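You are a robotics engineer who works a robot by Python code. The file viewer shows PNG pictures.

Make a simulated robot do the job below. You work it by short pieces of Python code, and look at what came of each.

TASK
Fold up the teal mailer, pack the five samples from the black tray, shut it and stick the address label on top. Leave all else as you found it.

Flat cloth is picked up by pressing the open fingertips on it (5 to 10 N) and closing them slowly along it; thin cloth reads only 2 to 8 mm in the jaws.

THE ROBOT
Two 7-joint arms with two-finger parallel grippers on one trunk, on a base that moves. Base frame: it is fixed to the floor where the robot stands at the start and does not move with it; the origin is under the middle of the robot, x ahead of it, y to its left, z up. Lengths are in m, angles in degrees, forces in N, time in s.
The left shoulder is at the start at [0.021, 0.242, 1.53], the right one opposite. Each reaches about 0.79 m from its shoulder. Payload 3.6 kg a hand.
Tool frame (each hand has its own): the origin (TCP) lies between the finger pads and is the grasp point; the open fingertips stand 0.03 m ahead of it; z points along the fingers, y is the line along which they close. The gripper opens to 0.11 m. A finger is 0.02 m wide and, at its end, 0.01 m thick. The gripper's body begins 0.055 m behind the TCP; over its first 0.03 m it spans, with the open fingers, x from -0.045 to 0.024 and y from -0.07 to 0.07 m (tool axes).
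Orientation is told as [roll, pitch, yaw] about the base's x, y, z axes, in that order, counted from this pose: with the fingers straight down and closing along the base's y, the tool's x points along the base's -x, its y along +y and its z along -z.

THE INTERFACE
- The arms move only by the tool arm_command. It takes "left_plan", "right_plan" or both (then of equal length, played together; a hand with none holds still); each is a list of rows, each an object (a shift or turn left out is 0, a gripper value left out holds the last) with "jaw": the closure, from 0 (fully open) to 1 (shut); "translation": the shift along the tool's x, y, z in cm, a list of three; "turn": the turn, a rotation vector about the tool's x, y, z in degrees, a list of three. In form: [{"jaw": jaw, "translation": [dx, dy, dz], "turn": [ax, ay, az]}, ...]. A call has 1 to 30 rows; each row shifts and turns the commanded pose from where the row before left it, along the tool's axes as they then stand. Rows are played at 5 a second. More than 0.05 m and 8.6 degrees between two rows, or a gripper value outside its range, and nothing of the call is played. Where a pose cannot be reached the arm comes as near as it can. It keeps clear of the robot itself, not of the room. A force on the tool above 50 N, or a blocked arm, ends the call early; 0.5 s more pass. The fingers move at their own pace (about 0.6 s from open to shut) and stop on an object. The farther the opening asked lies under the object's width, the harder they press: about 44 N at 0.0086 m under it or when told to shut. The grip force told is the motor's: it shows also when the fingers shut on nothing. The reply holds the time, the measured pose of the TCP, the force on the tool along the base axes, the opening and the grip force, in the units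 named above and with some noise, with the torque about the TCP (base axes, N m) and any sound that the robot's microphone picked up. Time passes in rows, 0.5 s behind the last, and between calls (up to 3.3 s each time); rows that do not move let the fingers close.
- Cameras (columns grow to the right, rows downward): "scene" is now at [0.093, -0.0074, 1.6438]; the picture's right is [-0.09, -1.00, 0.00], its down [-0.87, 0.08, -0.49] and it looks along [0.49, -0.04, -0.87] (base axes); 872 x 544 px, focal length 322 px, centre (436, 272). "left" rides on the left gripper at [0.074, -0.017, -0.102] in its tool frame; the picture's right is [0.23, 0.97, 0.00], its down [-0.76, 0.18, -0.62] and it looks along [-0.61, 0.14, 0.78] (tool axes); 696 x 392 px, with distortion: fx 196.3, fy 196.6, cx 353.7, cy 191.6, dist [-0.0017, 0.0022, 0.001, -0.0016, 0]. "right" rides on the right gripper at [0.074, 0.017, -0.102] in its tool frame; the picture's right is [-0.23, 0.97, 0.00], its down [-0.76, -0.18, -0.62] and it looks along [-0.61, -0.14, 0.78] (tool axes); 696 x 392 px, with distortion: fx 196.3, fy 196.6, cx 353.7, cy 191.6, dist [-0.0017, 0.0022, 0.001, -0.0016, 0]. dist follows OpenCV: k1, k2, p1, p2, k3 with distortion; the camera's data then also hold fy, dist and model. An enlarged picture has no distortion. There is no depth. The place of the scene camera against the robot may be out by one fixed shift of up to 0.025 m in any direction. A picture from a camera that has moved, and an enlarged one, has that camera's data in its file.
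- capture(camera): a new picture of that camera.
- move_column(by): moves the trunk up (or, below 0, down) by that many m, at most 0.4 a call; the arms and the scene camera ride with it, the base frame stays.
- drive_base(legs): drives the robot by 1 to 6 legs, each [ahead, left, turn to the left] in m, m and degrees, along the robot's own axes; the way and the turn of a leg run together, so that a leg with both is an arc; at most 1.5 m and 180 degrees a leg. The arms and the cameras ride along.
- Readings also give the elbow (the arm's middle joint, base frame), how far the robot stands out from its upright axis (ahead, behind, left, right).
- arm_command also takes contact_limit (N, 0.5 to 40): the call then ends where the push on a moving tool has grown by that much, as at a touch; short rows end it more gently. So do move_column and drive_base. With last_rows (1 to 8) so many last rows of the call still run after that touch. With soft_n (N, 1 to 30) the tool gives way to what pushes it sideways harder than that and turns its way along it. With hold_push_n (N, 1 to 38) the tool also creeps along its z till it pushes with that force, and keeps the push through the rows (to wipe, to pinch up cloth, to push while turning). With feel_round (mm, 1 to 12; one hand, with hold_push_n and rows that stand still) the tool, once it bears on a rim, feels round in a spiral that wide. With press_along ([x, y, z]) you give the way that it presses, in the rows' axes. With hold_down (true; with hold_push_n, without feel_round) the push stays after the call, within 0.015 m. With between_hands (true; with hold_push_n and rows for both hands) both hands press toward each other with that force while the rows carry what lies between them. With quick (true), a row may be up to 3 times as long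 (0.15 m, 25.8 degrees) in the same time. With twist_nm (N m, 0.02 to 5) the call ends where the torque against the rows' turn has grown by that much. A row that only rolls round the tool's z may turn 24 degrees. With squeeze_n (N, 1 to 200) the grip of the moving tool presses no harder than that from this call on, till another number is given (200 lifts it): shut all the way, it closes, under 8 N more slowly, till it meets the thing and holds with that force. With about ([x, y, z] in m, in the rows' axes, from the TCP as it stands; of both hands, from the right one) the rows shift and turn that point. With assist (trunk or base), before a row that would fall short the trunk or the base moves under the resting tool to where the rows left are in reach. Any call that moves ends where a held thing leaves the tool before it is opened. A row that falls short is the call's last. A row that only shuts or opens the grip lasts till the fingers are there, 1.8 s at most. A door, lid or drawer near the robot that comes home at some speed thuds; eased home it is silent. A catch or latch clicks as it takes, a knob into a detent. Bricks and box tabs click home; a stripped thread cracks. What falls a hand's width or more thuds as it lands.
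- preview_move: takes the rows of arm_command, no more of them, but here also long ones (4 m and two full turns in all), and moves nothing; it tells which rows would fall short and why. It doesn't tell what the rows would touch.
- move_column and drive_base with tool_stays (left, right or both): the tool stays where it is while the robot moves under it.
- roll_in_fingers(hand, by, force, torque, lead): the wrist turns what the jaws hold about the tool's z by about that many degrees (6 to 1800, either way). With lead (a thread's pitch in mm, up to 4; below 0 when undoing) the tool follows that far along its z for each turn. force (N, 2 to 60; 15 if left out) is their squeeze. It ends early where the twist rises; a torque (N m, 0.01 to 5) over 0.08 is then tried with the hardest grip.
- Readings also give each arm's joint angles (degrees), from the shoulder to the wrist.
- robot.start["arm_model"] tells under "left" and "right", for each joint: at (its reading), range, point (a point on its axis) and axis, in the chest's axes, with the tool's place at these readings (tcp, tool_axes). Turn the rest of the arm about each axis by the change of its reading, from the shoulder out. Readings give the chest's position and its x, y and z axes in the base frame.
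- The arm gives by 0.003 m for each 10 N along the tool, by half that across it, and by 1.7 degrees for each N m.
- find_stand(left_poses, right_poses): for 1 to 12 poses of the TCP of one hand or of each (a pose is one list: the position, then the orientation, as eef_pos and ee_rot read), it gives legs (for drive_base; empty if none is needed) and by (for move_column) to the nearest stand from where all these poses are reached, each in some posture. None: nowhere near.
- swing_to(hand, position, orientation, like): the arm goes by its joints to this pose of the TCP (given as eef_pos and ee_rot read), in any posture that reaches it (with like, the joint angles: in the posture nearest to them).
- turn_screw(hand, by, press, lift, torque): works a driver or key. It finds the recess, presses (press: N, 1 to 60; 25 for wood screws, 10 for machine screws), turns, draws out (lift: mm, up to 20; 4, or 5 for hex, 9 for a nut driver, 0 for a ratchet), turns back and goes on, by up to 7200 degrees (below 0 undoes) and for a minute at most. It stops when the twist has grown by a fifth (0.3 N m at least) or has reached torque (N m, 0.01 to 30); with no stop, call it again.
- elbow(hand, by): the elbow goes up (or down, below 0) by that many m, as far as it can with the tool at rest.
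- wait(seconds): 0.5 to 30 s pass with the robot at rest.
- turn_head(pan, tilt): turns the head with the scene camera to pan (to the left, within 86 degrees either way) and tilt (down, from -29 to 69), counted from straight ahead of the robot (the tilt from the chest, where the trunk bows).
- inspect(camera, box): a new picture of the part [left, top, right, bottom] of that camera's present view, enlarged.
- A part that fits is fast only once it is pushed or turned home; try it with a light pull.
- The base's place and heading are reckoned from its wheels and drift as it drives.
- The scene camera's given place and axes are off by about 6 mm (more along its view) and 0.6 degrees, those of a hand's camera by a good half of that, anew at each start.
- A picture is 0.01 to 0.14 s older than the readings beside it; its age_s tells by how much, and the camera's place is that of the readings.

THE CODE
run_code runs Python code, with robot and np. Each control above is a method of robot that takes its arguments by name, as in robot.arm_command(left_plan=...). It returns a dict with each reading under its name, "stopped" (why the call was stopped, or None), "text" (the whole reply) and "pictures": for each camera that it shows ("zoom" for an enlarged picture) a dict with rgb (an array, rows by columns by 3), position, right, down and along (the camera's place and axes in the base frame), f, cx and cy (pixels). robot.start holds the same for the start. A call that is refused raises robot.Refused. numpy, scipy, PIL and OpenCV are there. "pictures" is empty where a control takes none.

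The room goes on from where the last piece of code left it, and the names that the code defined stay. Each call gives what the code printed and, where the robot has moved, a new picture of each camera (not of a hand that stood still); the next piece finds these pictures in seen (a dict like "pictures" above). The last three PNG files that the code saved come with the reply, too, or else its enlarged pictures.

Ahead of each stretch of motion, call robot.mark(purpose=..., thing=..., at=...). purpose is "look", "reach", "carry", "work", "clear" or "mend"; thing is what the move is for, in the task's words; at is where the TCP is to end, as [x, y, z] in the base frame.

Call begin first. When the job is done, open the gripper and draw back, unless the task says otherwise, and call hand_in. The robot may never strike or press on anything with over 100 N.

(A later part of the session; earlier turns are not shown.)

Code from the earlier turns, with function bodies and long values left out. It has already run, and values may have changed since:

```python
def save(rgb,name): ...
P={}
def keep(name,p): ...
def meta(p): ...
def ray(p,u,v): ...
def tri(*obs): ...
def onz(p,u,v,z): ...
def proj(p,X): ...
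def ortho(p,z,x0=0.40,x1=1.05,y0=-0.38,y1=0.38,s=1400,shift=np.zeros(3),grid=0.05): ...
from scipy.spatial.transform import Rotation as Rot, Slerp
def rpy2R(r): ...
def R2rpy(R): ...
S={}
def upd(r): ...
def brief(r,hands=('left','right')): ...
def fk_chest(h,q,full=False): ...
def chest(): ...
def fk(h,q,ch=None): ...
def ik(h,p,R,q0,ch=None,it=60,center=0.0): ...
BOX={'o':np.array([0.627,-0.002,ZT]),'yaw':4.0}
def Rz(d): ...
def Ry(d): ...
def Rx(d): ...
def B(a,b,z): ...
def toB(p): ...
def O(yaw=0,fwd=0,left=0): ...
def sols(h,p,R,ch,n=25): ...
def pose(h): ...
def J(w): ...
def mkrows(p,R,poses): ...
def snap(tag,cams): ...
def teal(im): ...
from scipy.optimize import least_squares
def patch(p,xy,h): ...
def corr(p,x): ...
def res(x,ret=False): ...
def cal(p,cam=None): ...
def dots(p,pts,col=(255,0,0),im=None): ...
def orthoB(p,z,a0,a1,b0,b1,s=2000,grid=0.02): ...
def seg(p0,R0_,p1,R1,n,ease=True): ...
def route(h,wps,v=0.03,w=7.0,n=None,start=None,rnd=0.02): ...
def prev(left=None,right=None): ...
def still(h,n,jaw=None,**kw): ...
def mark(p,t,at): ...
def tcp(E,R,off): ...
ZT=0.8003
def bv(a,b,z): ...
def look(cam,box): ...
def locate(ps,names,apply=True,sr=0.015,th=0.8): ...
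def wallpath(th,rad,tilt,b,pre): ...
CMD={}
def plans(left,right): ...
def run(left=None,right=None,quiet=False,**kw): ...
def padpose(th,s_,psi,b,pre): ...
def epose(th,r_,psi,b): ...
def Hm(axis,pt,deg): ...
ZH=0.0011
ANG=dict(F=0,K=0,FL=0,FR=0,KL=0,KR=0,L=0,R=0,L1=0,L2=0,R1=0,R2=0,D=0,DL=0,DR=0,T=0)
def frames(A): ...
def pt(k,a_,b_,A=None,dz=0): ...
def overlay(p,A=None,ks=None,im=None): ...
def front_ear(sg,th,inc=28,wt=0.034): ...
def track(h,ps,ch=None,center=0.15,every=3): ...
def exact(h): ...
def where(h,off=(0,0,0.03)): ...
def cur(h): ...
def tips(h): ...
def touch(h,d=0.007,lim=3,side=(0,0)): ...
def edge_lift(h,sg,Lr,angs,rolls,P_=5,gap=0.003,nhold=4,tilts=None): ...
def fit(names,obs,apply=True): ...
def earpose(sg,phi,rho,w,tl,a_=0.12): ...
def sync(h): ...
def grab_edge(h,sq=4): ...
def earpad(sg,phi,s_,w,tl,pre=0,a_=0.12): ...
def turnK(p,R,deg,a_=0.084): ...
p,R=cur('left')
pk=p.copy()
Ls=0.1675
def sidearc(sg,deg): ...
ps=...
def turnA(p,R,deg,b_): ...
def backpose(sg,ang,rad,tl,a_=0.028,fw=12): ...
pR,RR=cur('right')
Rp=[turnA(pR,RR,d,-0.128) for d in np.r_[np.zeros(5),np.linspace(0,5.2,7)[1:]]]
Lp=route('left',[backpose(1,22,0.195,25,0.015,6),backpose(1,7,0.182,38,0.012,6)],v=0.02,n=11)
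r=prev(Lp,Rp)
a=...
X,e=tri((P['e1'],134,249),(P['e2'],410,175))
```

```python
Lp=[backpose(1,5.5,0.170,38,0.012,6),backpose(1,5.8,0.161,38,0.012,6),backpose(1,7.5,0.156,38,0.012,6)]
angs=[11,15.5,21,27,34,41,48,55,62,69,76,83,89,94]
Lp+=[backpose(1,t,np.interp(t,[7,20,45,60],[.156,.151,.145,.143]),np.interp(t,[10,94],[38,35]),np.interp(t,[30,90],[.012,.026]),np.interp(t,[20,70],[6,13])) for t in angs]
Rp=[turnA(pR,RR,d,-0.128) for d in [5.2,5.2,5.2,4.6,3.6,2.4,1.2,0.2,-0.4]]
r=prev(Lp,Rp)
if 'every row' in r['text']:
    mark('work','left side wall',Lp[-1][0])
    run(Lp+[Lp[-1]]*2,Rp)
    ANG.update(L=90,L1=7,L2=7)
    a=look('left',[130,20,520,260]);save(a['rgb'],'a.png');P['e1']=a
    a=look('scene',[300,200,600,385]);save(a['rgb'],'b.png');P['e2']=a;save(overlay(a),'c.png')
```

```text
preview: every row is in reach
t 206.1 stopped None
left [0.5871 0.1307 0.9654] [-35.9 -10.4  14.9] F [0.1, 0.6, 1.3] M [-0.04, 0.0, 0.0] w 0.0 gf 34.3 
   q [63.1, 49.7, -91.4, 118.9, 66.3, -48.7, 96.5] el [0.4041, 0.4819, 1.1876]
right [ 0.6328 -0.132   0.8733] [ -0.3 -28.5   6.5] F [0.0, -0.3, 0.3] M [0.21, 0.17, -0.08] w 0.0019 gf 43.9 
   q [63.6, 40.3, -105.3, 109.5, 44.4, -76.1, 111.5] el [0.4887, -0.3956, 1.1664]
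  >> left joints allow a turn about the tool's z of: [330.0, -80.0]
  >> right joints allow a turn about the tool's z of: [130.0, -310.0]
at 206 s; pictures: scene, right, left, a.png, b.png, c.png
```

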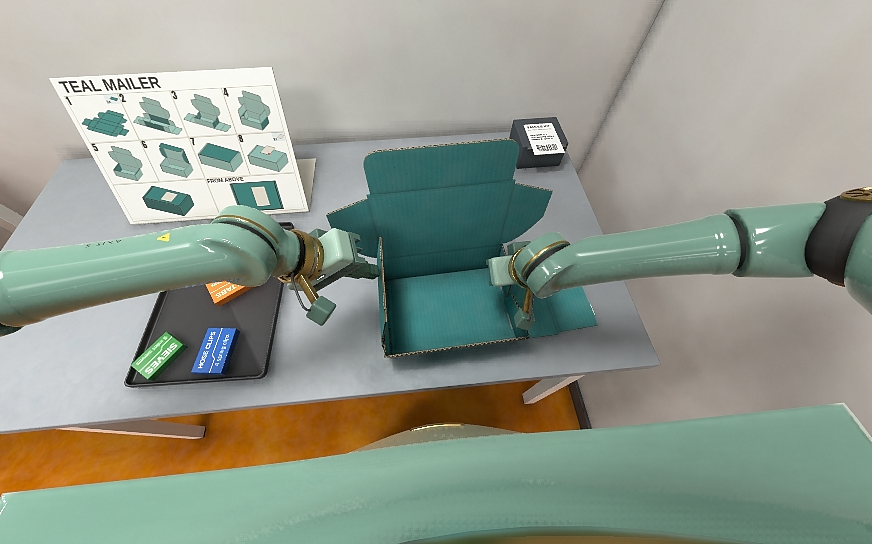

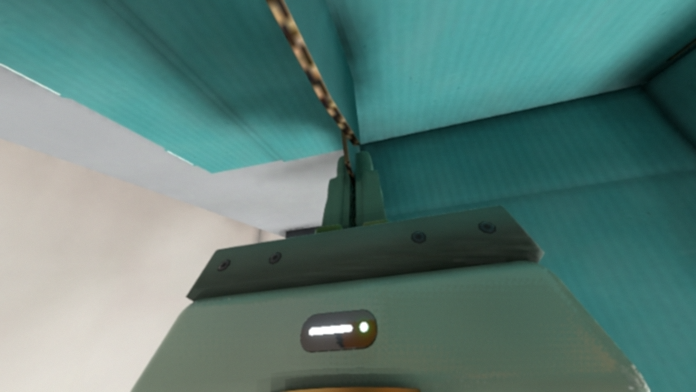

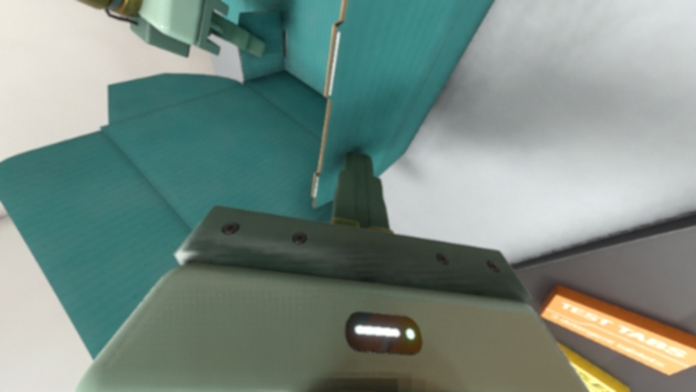

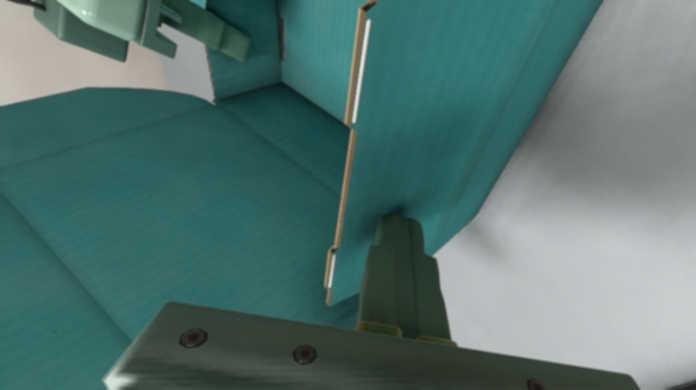

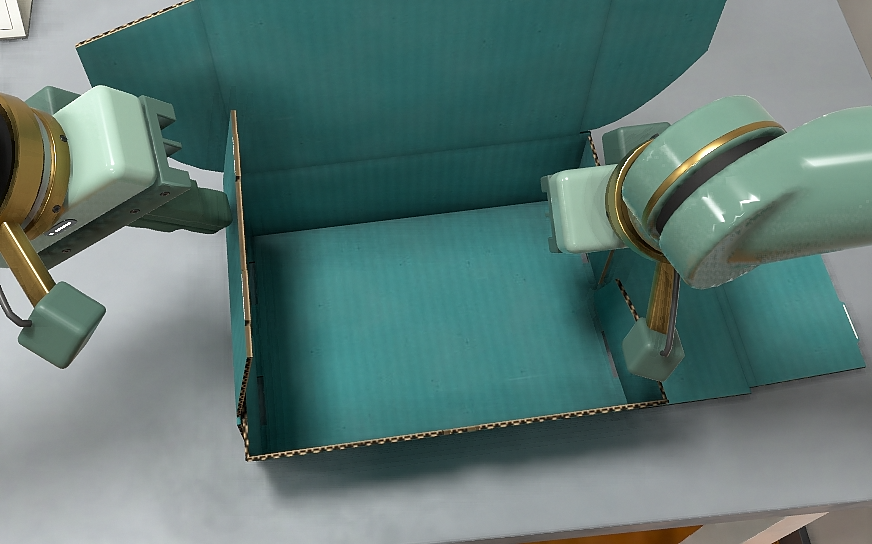

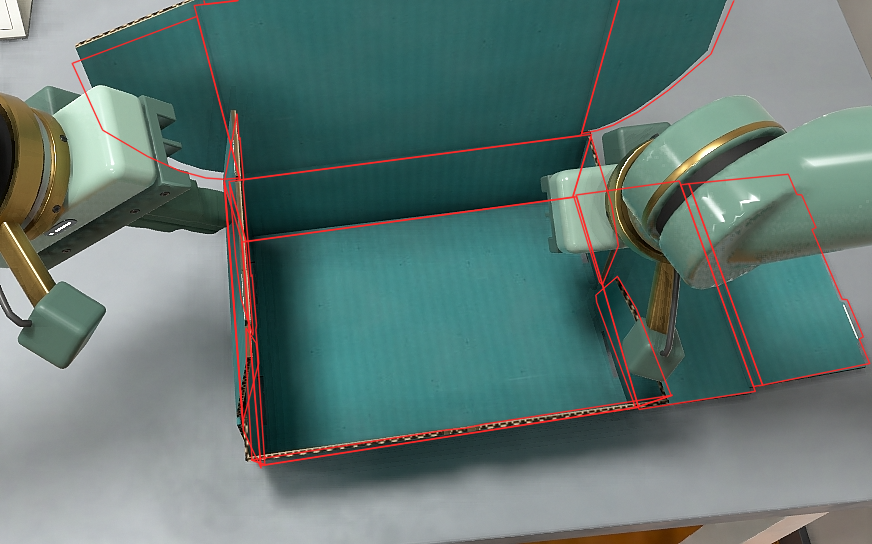

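```python
def fit(names,obs,apply=True):
    "obs: (picture,panel,a,b,u,v[,dz]); names may hold 'da','db','dyaw'; 'Ls'/'Rs' bend both strip creases alike"
    o0,y0=BOX['o'].copy(),BOX['yaw']
    def setup(xx):
        d=dict(zip(names,xx));A=dict(ANG);A.update({k:v for k,v in d.items() if k in ANG})
        for n in'LR':
            if n+'s' in d: A[n+'1']=A[n+'2']=d[n+'s']/2
        BOX['o']=o0+Rz(y0)@np.array([d.get('da',0),d.get('db',0),0])/1000;BOX['yaw']=y0+d.get('dyaw',0);return A
    def f(xx):
        A=setup(xx);out=[]
        for o in obs:
            X=B(*pt(o[1],o[2],o[3],A,o[6] if len(o)>6 else 0));out+=list((proj(o[0],X)-o[4:6])/o[0]['f']*np.linalg.norm(X-o[0]['position'])*1000)
        return np.array(out)
    x0=[ANG[n[0]+'1']+ANG[n[0]+'2'] if n in('Ls','Rs') else ANG.get(n,0) for n in names]
    s_=least_squares(f,x0,loss='soft_l1',diff_step=1e-4,x_scale=1.0) if any(x0) else least_squares(f,np.array(x0)+0.01,loss='soft_l1')
    print({n:round(float(v),1) for n,v in zip(names,s_.x)},'res mm',s_.fun.round(1))
    A=setup(s_.x)
    if apply: ANG.update(A)
    else: BOX['o'],BOX['yaw']=o0,y0
e1,e2=P['e1'],P['e2']
fit(['da','db','dyaw','F','L','Ls','K'],[(e2,'R2',-.0785,-.2955,863,368,.001),(e2,'R',-.0855,-.21,750,393,.001),(e2,'F',-.165,.125,248,459),(e2,'K',.1655,-.125,590,131),(e2,'L2',.0785,.2955,232,111),(e2,'L2',-.0785,.2955,250,356),(e2,'base',.083,.124,256,236,.001),(e1,'L2',.0785,.2955,329,304),(e1,'L',.0855,.21,478,215,-.001),(e1,'base',.083,-.124,281,82,.001)])
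save(overlay(e1),'a.png');save(overlay(e2),'b.png')
a=look('scene',[360,290,420,365]);save(a['rgb'],'c.png')
```

```text
{'da': 2.7, 'db': 2.4, 'dyaw': -0.9, 'F': 74.4, 'L': 83.0, 'Ls': 27.9, 'K': 87.3} res mm [  2.5  -1.4   0.2  -0.5  -2.4   0.1  -0.8   0.2   0.9   0.2  -0.1   1.2
  -8.4   0.1   0.8   0.5 -28.5  41.   -1.4  -3. ]
at 206 s; pictures: a.png, b.png, c.png
```

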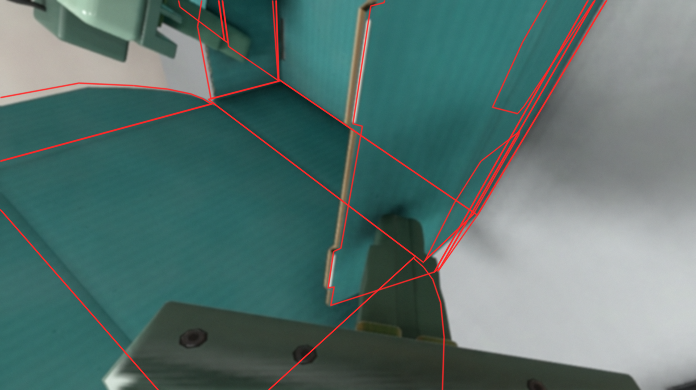

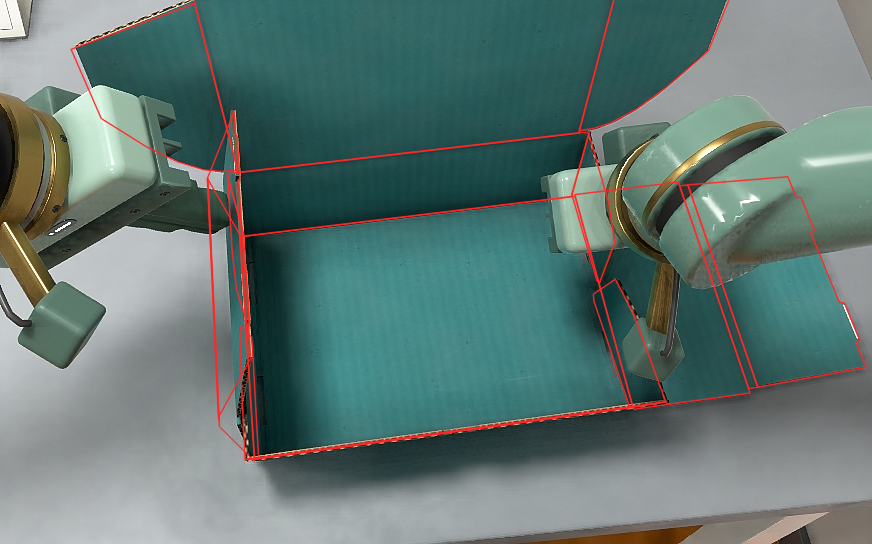

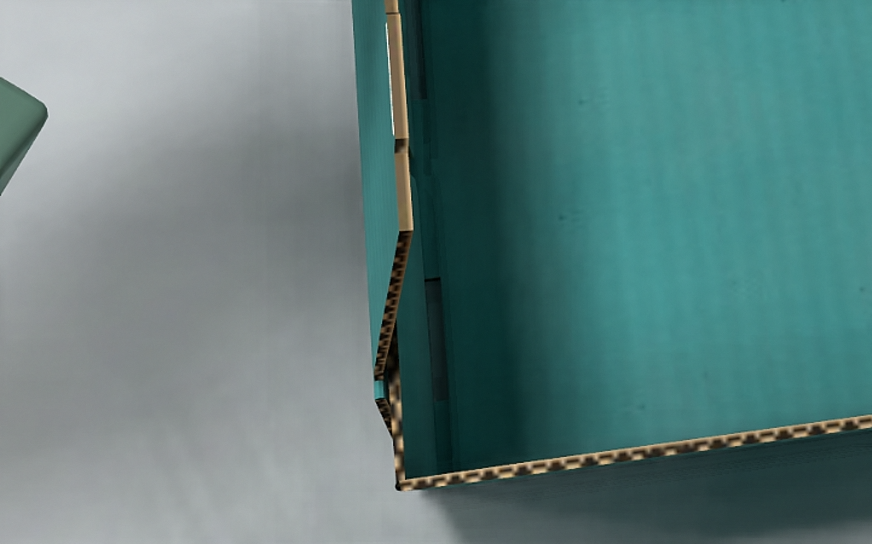

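```python
ANG.update(L=88,L1=8,L2=8)
fit(['da','db','dyaw','F','L','Ls','K'],[(e2,'R2',-.0785,-.2955,863,368,.001),(e2,'R',-.0855,-.21,750,393,.001),(e2,'F',-.165,.125,248,459),(e2,'K',.1655,-.125,590,131),(e2,'L2',.0785,.2955,232,111),(e2,'L2',-.0785,.2955,250,356),(e2,'base',.083,.124,256,236,.001),(e1,'L2',.0785,.2955,329,304),(a,'L',-.0855,.21,380,399),(a,'L2',-.0785,.2955,405,230),(a,'F',-.165,.125,400,487)])
def rollpose(sg,psi,tl,a_=0.026,fw=13,rho=0.06,w=None,gap=0.001,split=0.5):
    n='L' if sg>0 else 'R';A=dict(ANG);A.update({n:90,n+'1':psi*split,n+'2':psi*(1-split)})
    Pc=B(*pt(n+'2',a_,sg*(.2165+rho),A,-0.0011));t=np.radians(psi);nn=bv(0,sg*np.cos(t),np.sin(t));R=O(0,fw,-sg*tl)
    ks=np.array([[x_,sg*y_,z_] for x_ in(-.01,.01) for y_,z_ in((.0045,0),(-.0015,0),(-.005,-.003))]);d=-(ks@R.T@nn).min();c=Pc+nn*d
    if psi>120: c=c+bv(0,sg*np.sin(t),-np.cos(t))*0
    if w is None:
        Ein=c+R@np.array([0,sg*.0045,0]);w=(0.1291+gap-sg*toB(Ein)[1])/abs((Rz(-BOX['yaw'])@R[:,1])[1])+0.01*np.sin(np.radians(fw))*np.sin(np.radians(tl))
    return [c-R@np.array([0,-sg*(w/2+.0045),.03]),R,J(w)]
def delay(ps,k,j0=None):
    js=[ps[0][2] if j0 is None else j0]*k+[q[2] for q in ps];ps=ps+[ps[-1]]*k
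    return [[q[0],q[1],j] for q,j in zip(ps,js)]
tl_of=lambda psi:float(np.interp(psi,[20,70,90,120,150,170,180],[35,34,26,15,7,2,0]))
w65=0.11*(1-rollpose(1,66,tl_of(66))[2])
ps=[rollpose(1,s_,tl_of(s_),w=w_) for s_,w_ in[(22,0.008),(30,0.025),(39,0.045),(48,0.06),(57,w65)]]+[rollpose(1,s_,tl_of(s_)) for s_ in[66,74,82,90,98,105,111,115]]
print([round(0.11*(1-q[2]),4) for q in ps]);ps=delay(ps,1,1.0)
r=prev(left=ps)
if 'every row' in r['text']:
    mark('work','left inner wall',ps[-1][0])
    run(left=ps+[ps[-1]]*2);print(S['right_force'],S['right_moment'])
    ANG.update(L=90,L1=57.5,L2=57.5)
    a=look('left',[130,0,520,260]);save(a['rgb'],'a.png');P['e1']=a
    a=look('scene',[320,220,520,375]);save(a['rgb'],'b.png');P['e2']=a;save(overlay(a),'c.png')
```

```text
{'da': -0.9, 'db': -1.2, 'dyaw': 0.0, 'F': 74.8, 'L': 90.2, 'Ls': 12.3, 'K': 86.6} res mm [ 4.1 -0.9  1.8  0.1 -1.   0.3  0.3 -0.1  0.5 -1.4 -0.3  0.6 -7.2  0.8
 -2.1  2.3 -0.3  0.   0.1  0.1 -0.5 -0.2]
[0.008, 0.025, 0.045, 0.06, 0.0677, 0.0677, 0.0707, 0.0712, 0.0707, 0.0694, 0.0674, 0.0652, 0.0634]
preview: every row is in reach
t 209.9 stopped None
left [0.5931 0.1003 0.8997] [-20.1 -12.4  10.9] F [0.0, 5.3, 31.5] M [-1.22, -0.03, 0.0] w 0.0644 gf 2.7 
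   q [62.1, 34.0, -96.0, 107.5, 62.8, -65.6, 106.5] el [0.451, 0.4176, 1.1544]
  >> left joints allow a turn about the tool's z of: [320.0, -70.0]
[1.3, -0.7, -0.7] [0.06, 0.16, -0.09]
at 210 s; pictures: scene, left, a.png, b.png, c.png
```

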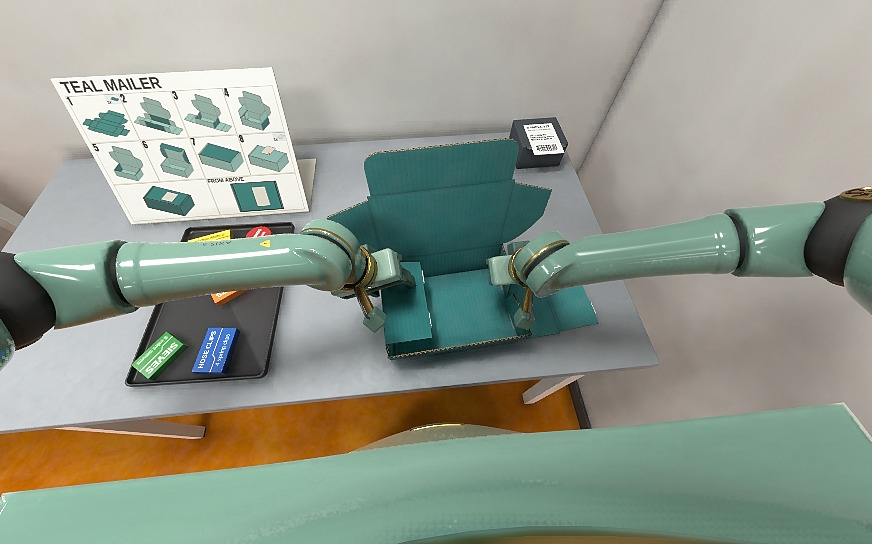

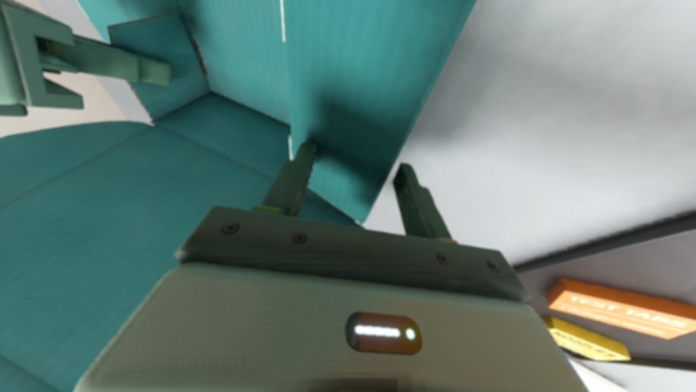

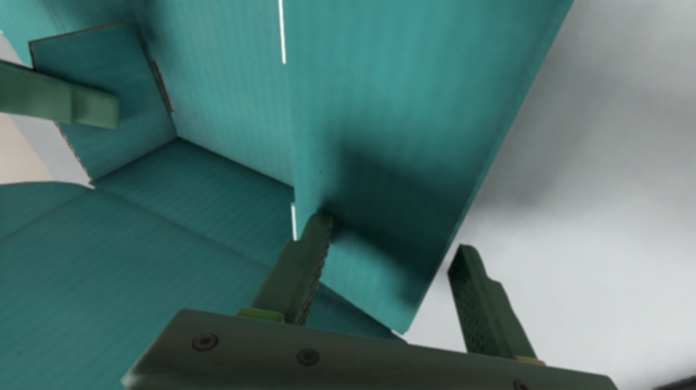

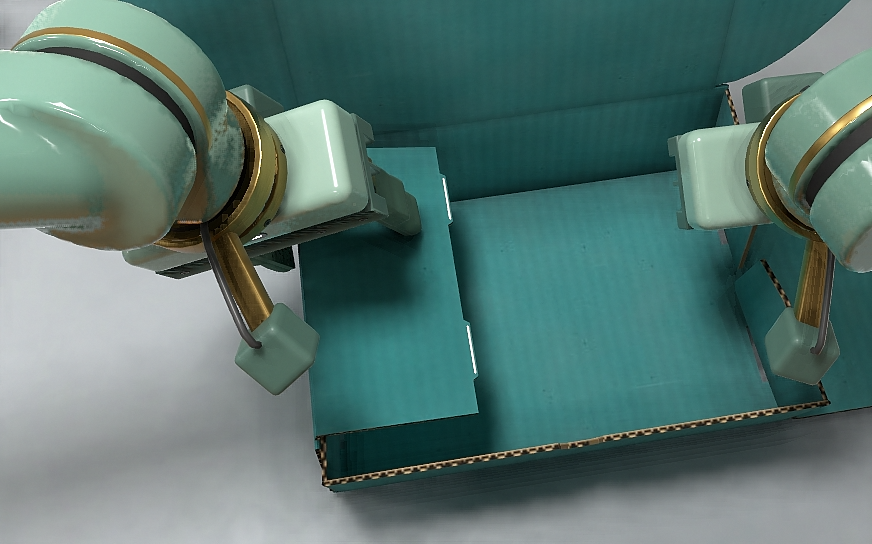

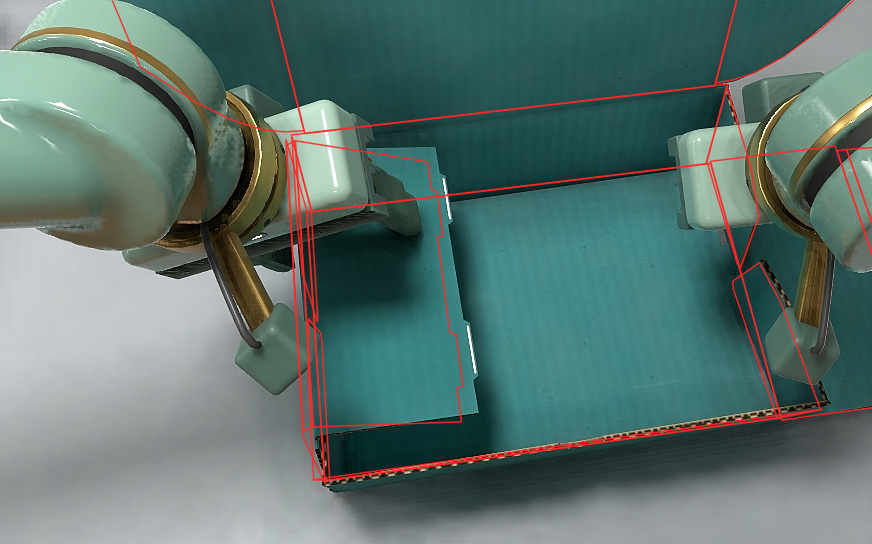

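```python
a=look('scene',[370,325,440,370]);save(a['rgb'],'a.png');P['z1']=a
a=look('right',[520,0,696,150]);save(a['rgb'],'b.png');P['z2']=a
a=look('left',[270,150,400,235]);save(a['rgb'],'c.png');P['z3']=a
```

```text
at 213 s; pictures: a.png, b.png, c.png
```

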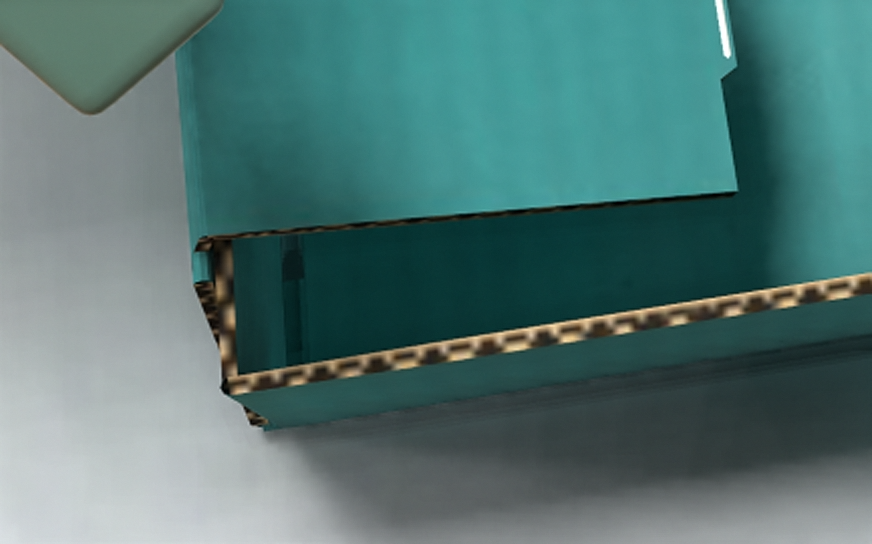

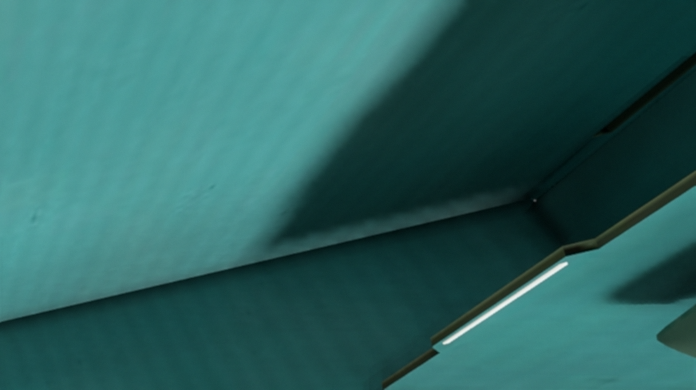

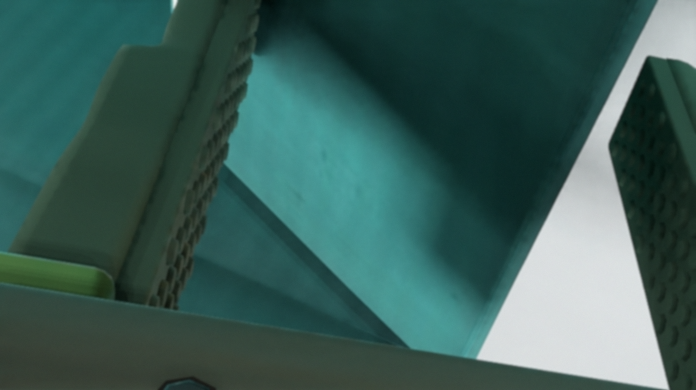

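```python
ps=[rollpose(1,s_,tl_of(s_),split=sp,gap=0.003) for s_,sp in[(108,.4),(101,.25),(95,.12),(91,.08)]]
mark('mend','left inner wall',ps[-1][0])
run(left=ps+[ps[-1]]*2);print(S['right_force'],S['right_moment'])
a=look('scene',[340,220,600,375]);save(a['rgb'],'a.png');P['e2']=a
a=look('scene',[370,325,440,370]);save(a['rgb'],'b.png');P['z1']=a
a=look('left',[130,0,520,260]);save(a['rgb'],'c.png');P['e1']=a
```

```text
t 213.9 stopped None
left [0.5935 0.1066 0.9046] [-26.3 -11.6  12. ] F [0.0, -0.8, -0.1] M [-0.01, 0.02, -0.03] w 0.068 gf 0.8 
   q [60.2, 38.5, -94.2, 109.4, 61.1, -57.4, 101.9] el [0.4371, 0.439, 1.1546]
  >> left joints allow a turn about the tool's z of: [330.0, -80.0]
[0.0, -0.5, 1.0] [0.06, 0.18, -0.04]
at 214 s; pictures: scene, left, a.png, b.png, c.png
```

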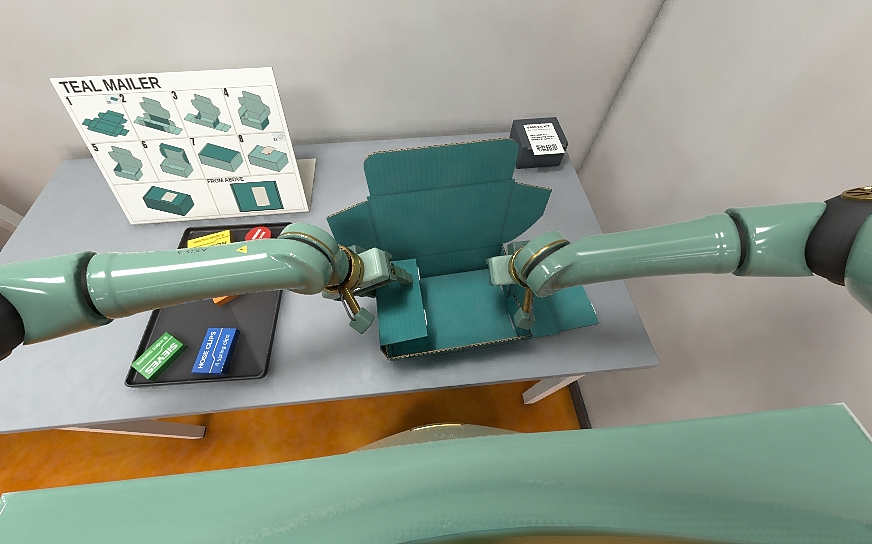

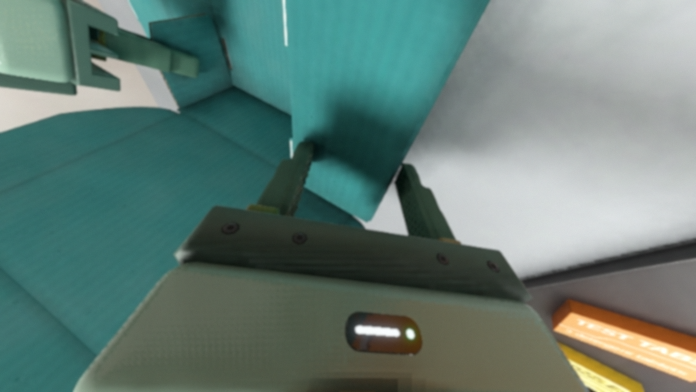

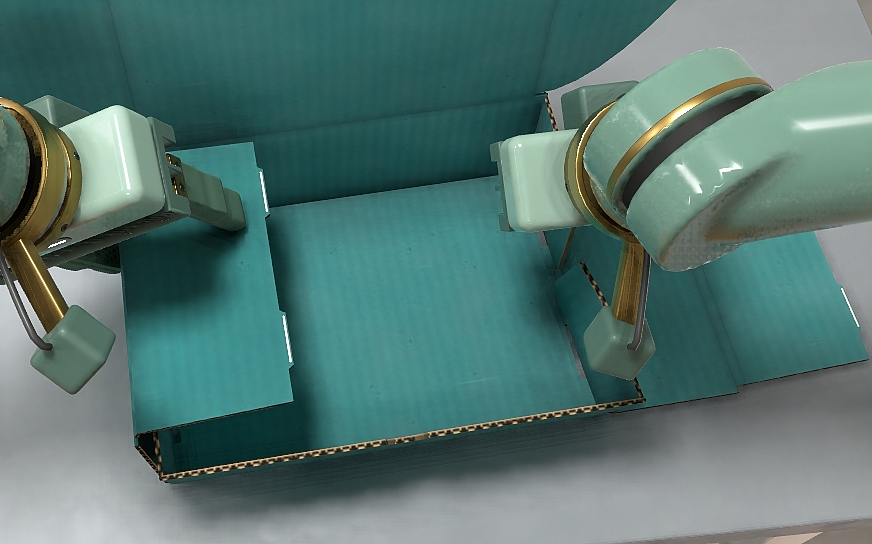

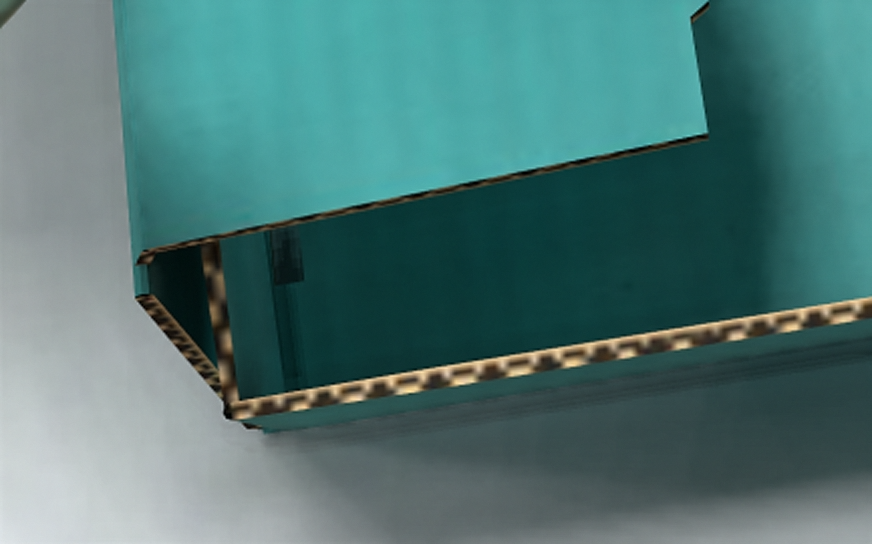

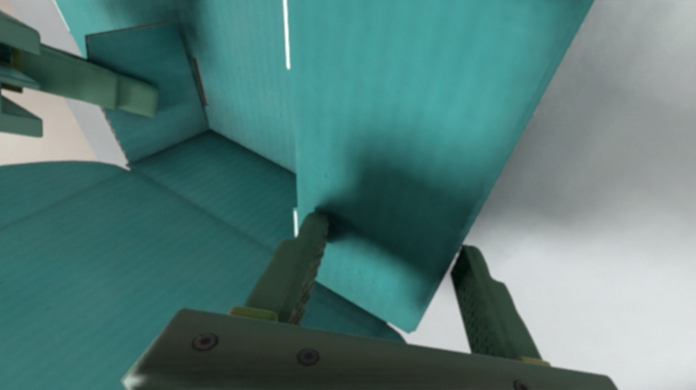

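```python
e1,e2,z1=P['e1'],P['e2'],P['z1']
ANG.update(L=83,L1=15,L2=80,F=73)
fit(['da','db','dyaw','F','L','L1','L2','K'],[(e2,'R2',-.0785,-.2955,868,360,.001),(e2,'R',-.0855,-.21,741,393,.001),(e2,'F',-.165,-.125,645,402),(e2,'K',.1655,-.125,547,94),(e2,'L2',.0785,.2955,252,143,-.001),
(z1,'L',-.0855,.21,143,297),(z1,'L1',-.082,.2165,146,256),(z1,'L2',-.0785,.2955,707,136),(z1,'F',-.165,.125,229,410),(z1,'base',-.0855,.128,258,430),(e1,'base',.083,-.124,208,129,.001),(e1,'L1',.082,.2165,413,331,-.001)])
print(BOX);save(overlay(z1),'a.png');save(overlay(e2),'b.png');save(overlay(e1),'c.png')
w=S['left_grip_width'];print(where('left',(0,-w/2,.03)),where('left',(0,w/2,.03)),where('right'))
```

```text
{'da': -3.7, 'db': -1.6, 'dyaw': 1.4, 'F': 76.1, 'L': 85.4, 'L1': 19.6, 'L2': 75.0, 'K': 86.8} res mm [ 1.7 -0.9 -1.4 -0.7 -0.4 -0.7 -0.4  0.1  0.1 -0.4 -0.3 -0.4 -0.2 -0.2
 -0.   0.7 -0.8  1.   0.2  1.3 -0.9 -2.  -1.9  4. ]
{'o': array([ 0.58280727, -0.01234186,  0.8003    ]), 'yaw': np.float64(7.759940500978245)}
[0.031  0.0711 0.0937] [0.0324 0.1324 0.0642] [ 0.0487 -0.1244  0.0487]
at 214 s; pictures: a.png, b.png, c.png
```

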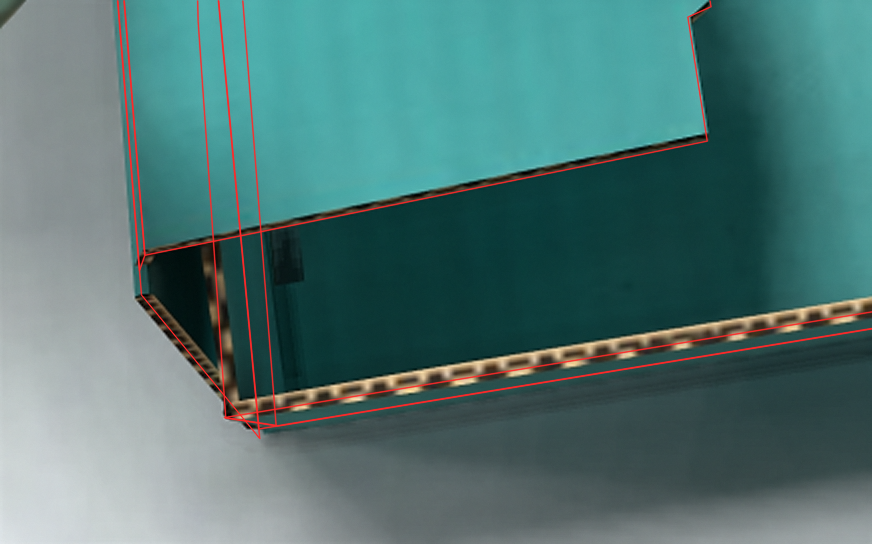

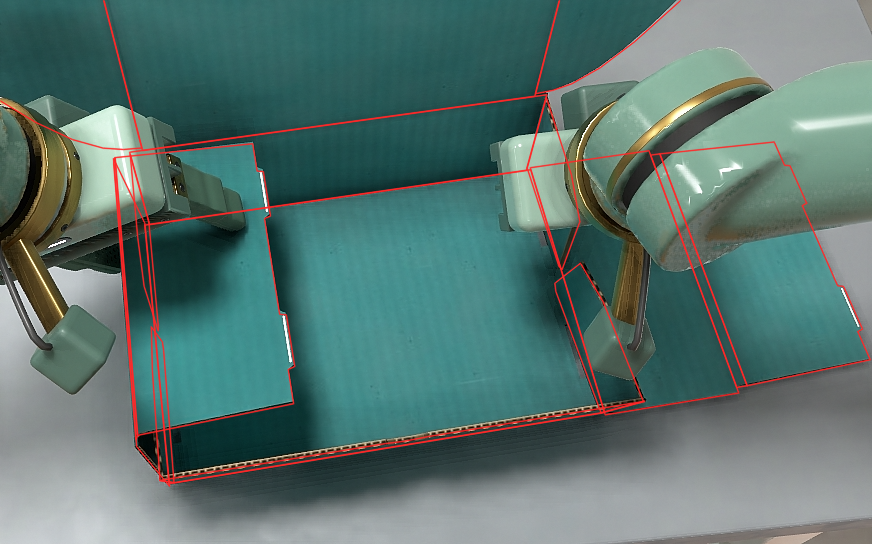

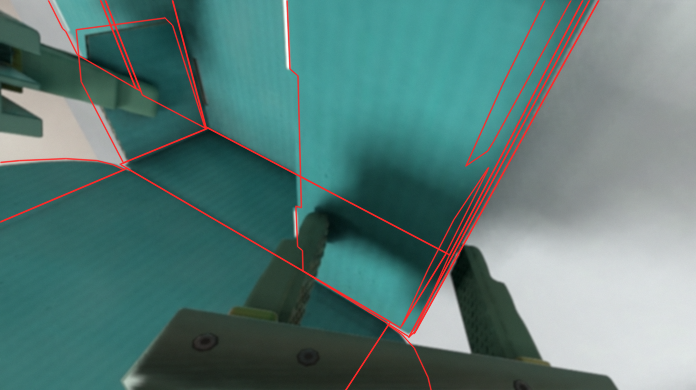

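```python
def span(Ein,Eout,sg=1,fw=0):
    "hand pose from the tip edges of its inner and outer pad (box coordinates)"
    Ein,Eout=B(*Ein),B(*Eout);d=Eout-Ein;w=np.linalg.norm(d);y=sg*d/w
    z=np.array([0,0,-1.]);z=z-y*(y@z);z/=np.linalg.norm(z);R=np.array([np.cross(y,z),y,z]).T@Ry(-0)
    R=R@Rot.from_euler('y',-fw,degrees=True).as_matrix()
    return [(Ein+Eout)/2-R[:,2]*0.03,R,J(w)]
print(R2rpy(span((.031,.071,.0937),(.032,.132,.064),fw=13)[1]),R2rpy(cur('left')[1]))
sync('left')
Ei=[(.031,.072,.094),(.022,.073,.0945),(.008,.074,.095),(-.008,.075,.095),(-.022,.075,.095),(-.031,.075,.0955),(-.034,.075,.0955),(-.034,.075,.0955)]
Eo=[(.030,.140,.062),(.014,.147,.058),(-.010,.150,.054),(-.038,.151,.050),(-.064,.151,.047),(-.084,.148,.045),(-.094,.144,.043),(-.094,.141,.042)]
ps=[span(i_,o_,fw=f_) for i_,o_,f_ in zip(Ei,Eo,[13,11,9,6,4,2,0,0])]
print([round(0.11*(1-q[2]),4) for q in ps])
ps=delay(ps,1,J(w));pR2,RR2=cur('right')
Rp=[turnA(pR2,RR2,d,-0.128) for d in[-0.5,-1.0]]
r=prev(ps,Rp)
if 'every row' in r['text']:
    mark('mend','left inner wall',ps[-1][0])
    run(ps+[ps[-1]],Rp)
    a=look('scene',[340,220,600,375]);save(a['rgb'],'a.png');P['e2']=a
    a=look('scene',[360,315,440,370]);save(a['rgb'],'b.png');P['z1']=a
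    a=look('left',[200,40,520,240]);save(a['rgb'],'c.png');P['e1']=a
```

```text
[-26.54786888 -11.66899391  12.59106411] [-26.21825814 -11.70142186  12.07090386]
[0.0752, 0.0829, 0.0882, 0.0933, 0.0992, 0.1034, 0.1054, 0.104]
preview: every row is in reach
t 216.6 stopped None
left [0.4934 0.0957 0.8963] [-31.2   0.1  50.3] F [0.7, 0.2, 2.6] M [-0.09, -0.13, 0.07] w 0.1043 gf 1.2 
   q [34.3, 40.4, -83.3, 126.7, 35.9, -78.3, 156.8] el [0.3479, 0.4396, 1.0827]
right [ 0.6332 -0.1302  0.8755] [ -0.7 -28.2   6.4] F [0.1, 1.4, 1.8] M [0.33, 0.22, 0.03] w 0.0019 gf 44.2 
   q [63.6, 39.8, -105.1, 109.3, 45.2, -77.2, 111.8] el [0.4932, -0.3933, 1.163]
  >> left joints allow a turn about the tool's z of: [360.0, -80.0]
  >> right joints allow a turn about the tool's z of: [130.0, -310.0]
at 217 s; pictures: scene, left, a.png, b.png, c.png
```

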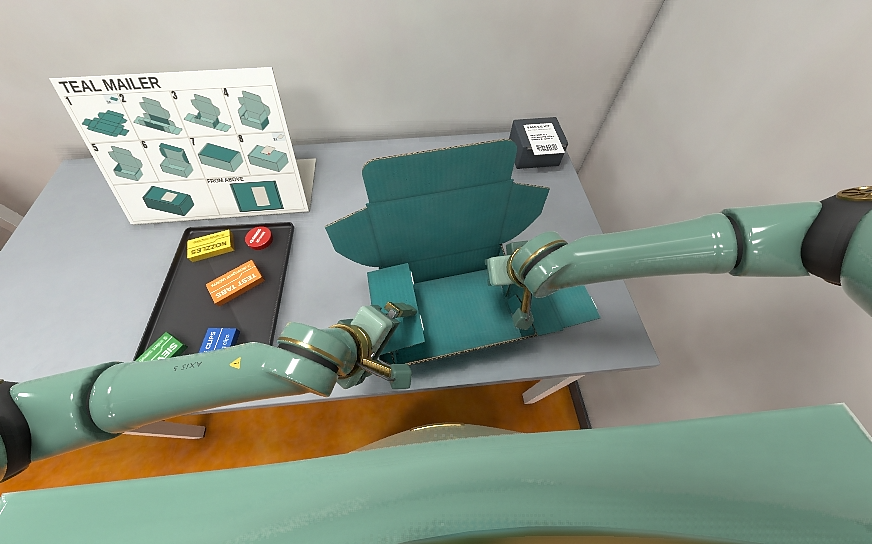

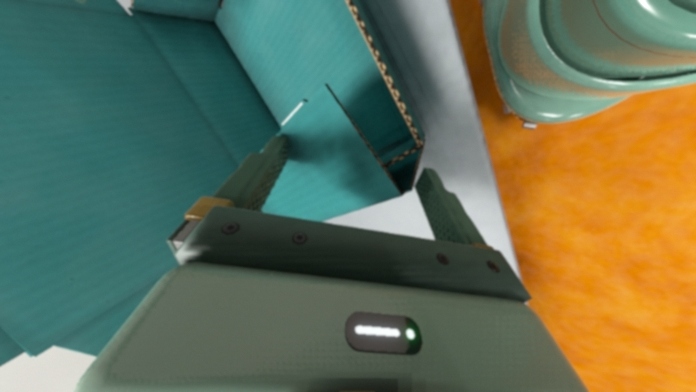

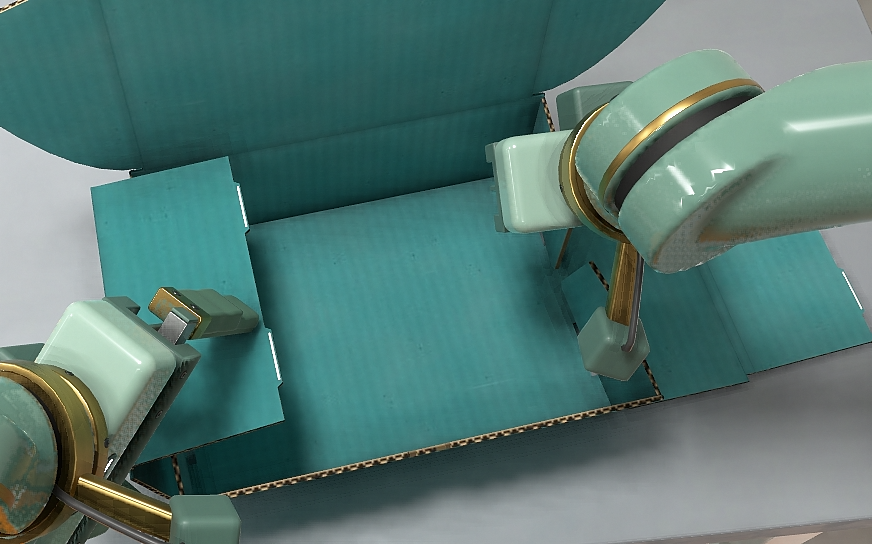

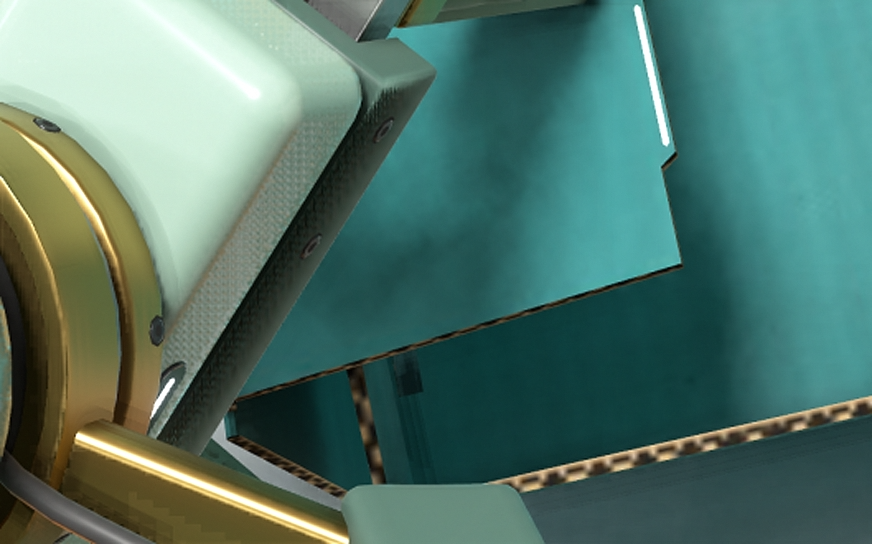

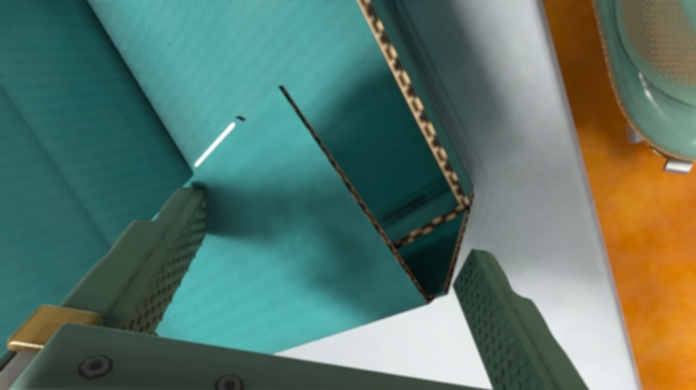

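```python
e1,e2,z1=P['e1'],P['e2'],P['z1']
ANG.update(L=78,L1=25,L2=78)
fit(['da','db','dyaw','F','L','L1','L2','K'],[(e2,'R',-.0855,-.21,748,383,.001),(e2,'F',-.165,-.125,661,398),(e2,'K',.1655,-.125,542,95),(e2,'L2',.0785,.2955,228,156,-.001),(e2,'L1',.082,.2165,91,187,-.001),(e2,'K',.1655,.125,132,171),
(z1,'L',-.0855,.21,231,438),(z1,'L1',-.082,.2165,232,407),(z1,'L2',-.0785,.2955,681,265),(e1,'F',-.165,.125,466,205),(e1,'L',-.0855,.21,445,292),(e1,'L1',-.082,.2165,430,299),(e1,'L2',-.0785,.2955,281,87),(e1,'base',-.0855,.128,472,195)])
print(BOX);save(overlay(e2),'b.png');save(dots(e1,tips('left'),im=overlay(e1)),'c.png')
w=S['left_grip_width'];print(where('left',(0,-w/2,.03)),where('left',(0,w/2,.03)),where('right'),[toB(t).round(4) for t in tips('left')])
print(pt('L2',-.0785,.2955),pt('L',-.0855,.128+.04),pt('F',-.084-.042,.125))
```

```text
{'da': -7.3, 'db': -3.7, 'dyaw': 3.2, 'F': 76.3, 'L': 77.0, 'L1': 15.6, 'L2': 81.4, 'K': 86.3} res mm [ 0.9 -0.4  0.4 -0.2  1.2 -0.7  0.4 -0.  -0.5 -1.  -1.8  0.4  0.3 -0.6
 -1.  -0.6  0.3  0.6  0.7  2.9  0.2  1.5 -0.1  2.9 -0.7 -1.1  1.7 -3.2]
{'o': array([ 0.57610324, -0.017031  ,  0.8003    ]), 'yaw': np.float64(10.949305544844627)}
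[-0.021   0.0793  0.096 ] [-0.0777  0.1482  0.042 ] [ 0.0493 -0.1216  0.0481] [array([-0.0132,  0.0856,  0.0959]), array([-0.0699,  0.1546,  0.042 ]), array([-0.0287,  0.073 ,  0.096 ]), array([-0.0854,  0.1419,  0.0421])]
[-0.0785      0.06759971  0.09564382] [-0.0855      0.13701237  0.04007149] [-0.093953    0.125       0.04190365]
at 217 s; pictures: b.png, c.png
```

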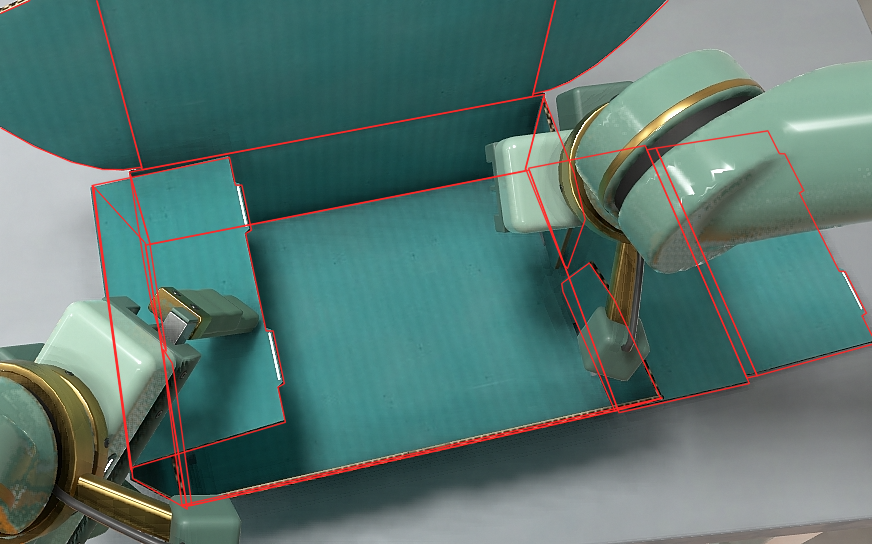

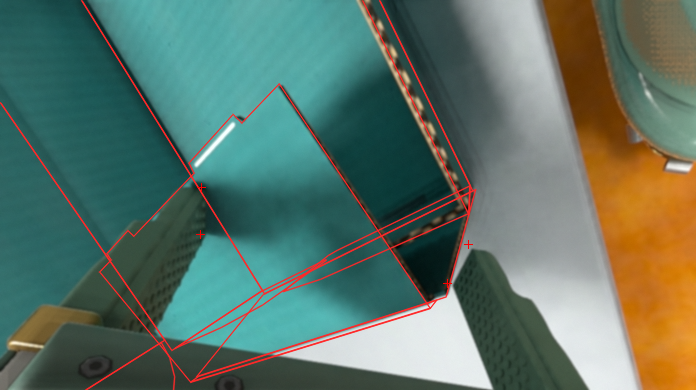

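```python
Ei=[(-.021,.079,.096),(-.021,.078,.096),(-.021,.077,.096),(-.021,.074,.0955),(-.021,.069,.095),(-.021,.064,.0945),(-.021,.062,.094)]
Eo=[(-.086,.146,.044),(-.092,.139,.046),(-.0925,.1335,.045),(-.090,.131,.044),(-.087,.1302,.044),(-.0845,.1297,.044),(-.083,.129,.044)]
CMD['left']=sync('left')
ps=[span(i_,o_) for i_,o_ in zip(Ei,Eo)]
print([round(0.11*(1-q[2]),4) for q in ps])
for q in ps: q[2]=0.0 if q[2]<0.03 else q[2]
r=prev(ps)
if 'every row' in r['text']:
    mark('work','front wall and left side (upright)',ps[-1][0])
    run(ps+[ps[-1]]*3);print(S['right_force'],S['right_moment'])
    a=look('scene',[340,220,600,375]);save(a['rgb'],'a.png');P['e2']=a
    a=look('scene',[360,315,440,370]);save(a['rgb'],'b.png');P['z1']=a
    a=look('left',[200,40,520,240]);save(a['rgb'],'c.png');P['e1']=a
```

```text
[0.1069, 0.1061, 0.1044, 0.1033, 0.1035, 0.1044, 0.1041]
preview: every row is in reach
t 218.7 stopped None
left [0.4929 0.0778 0.8952] [-28.5   0.1  53.4] F [-2.0, -0.1, 1.3] M [-0.01, 0.07, 0.01] w 0.1042 gf 0.8 
   q [22.6, 32.3, -70.2, 125.0, 38.9, -90.5, 153.0] el [0.3179, 0.4025, 1.0393]
  >> left joints allow a turn about the tool's z of: [360.0, -70.0]
[0.6, -0.4, 0.8] [0.35, 0.18, -0.1]
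at 219 s; pictures: scene, left, a.png, b.png, c.png
```

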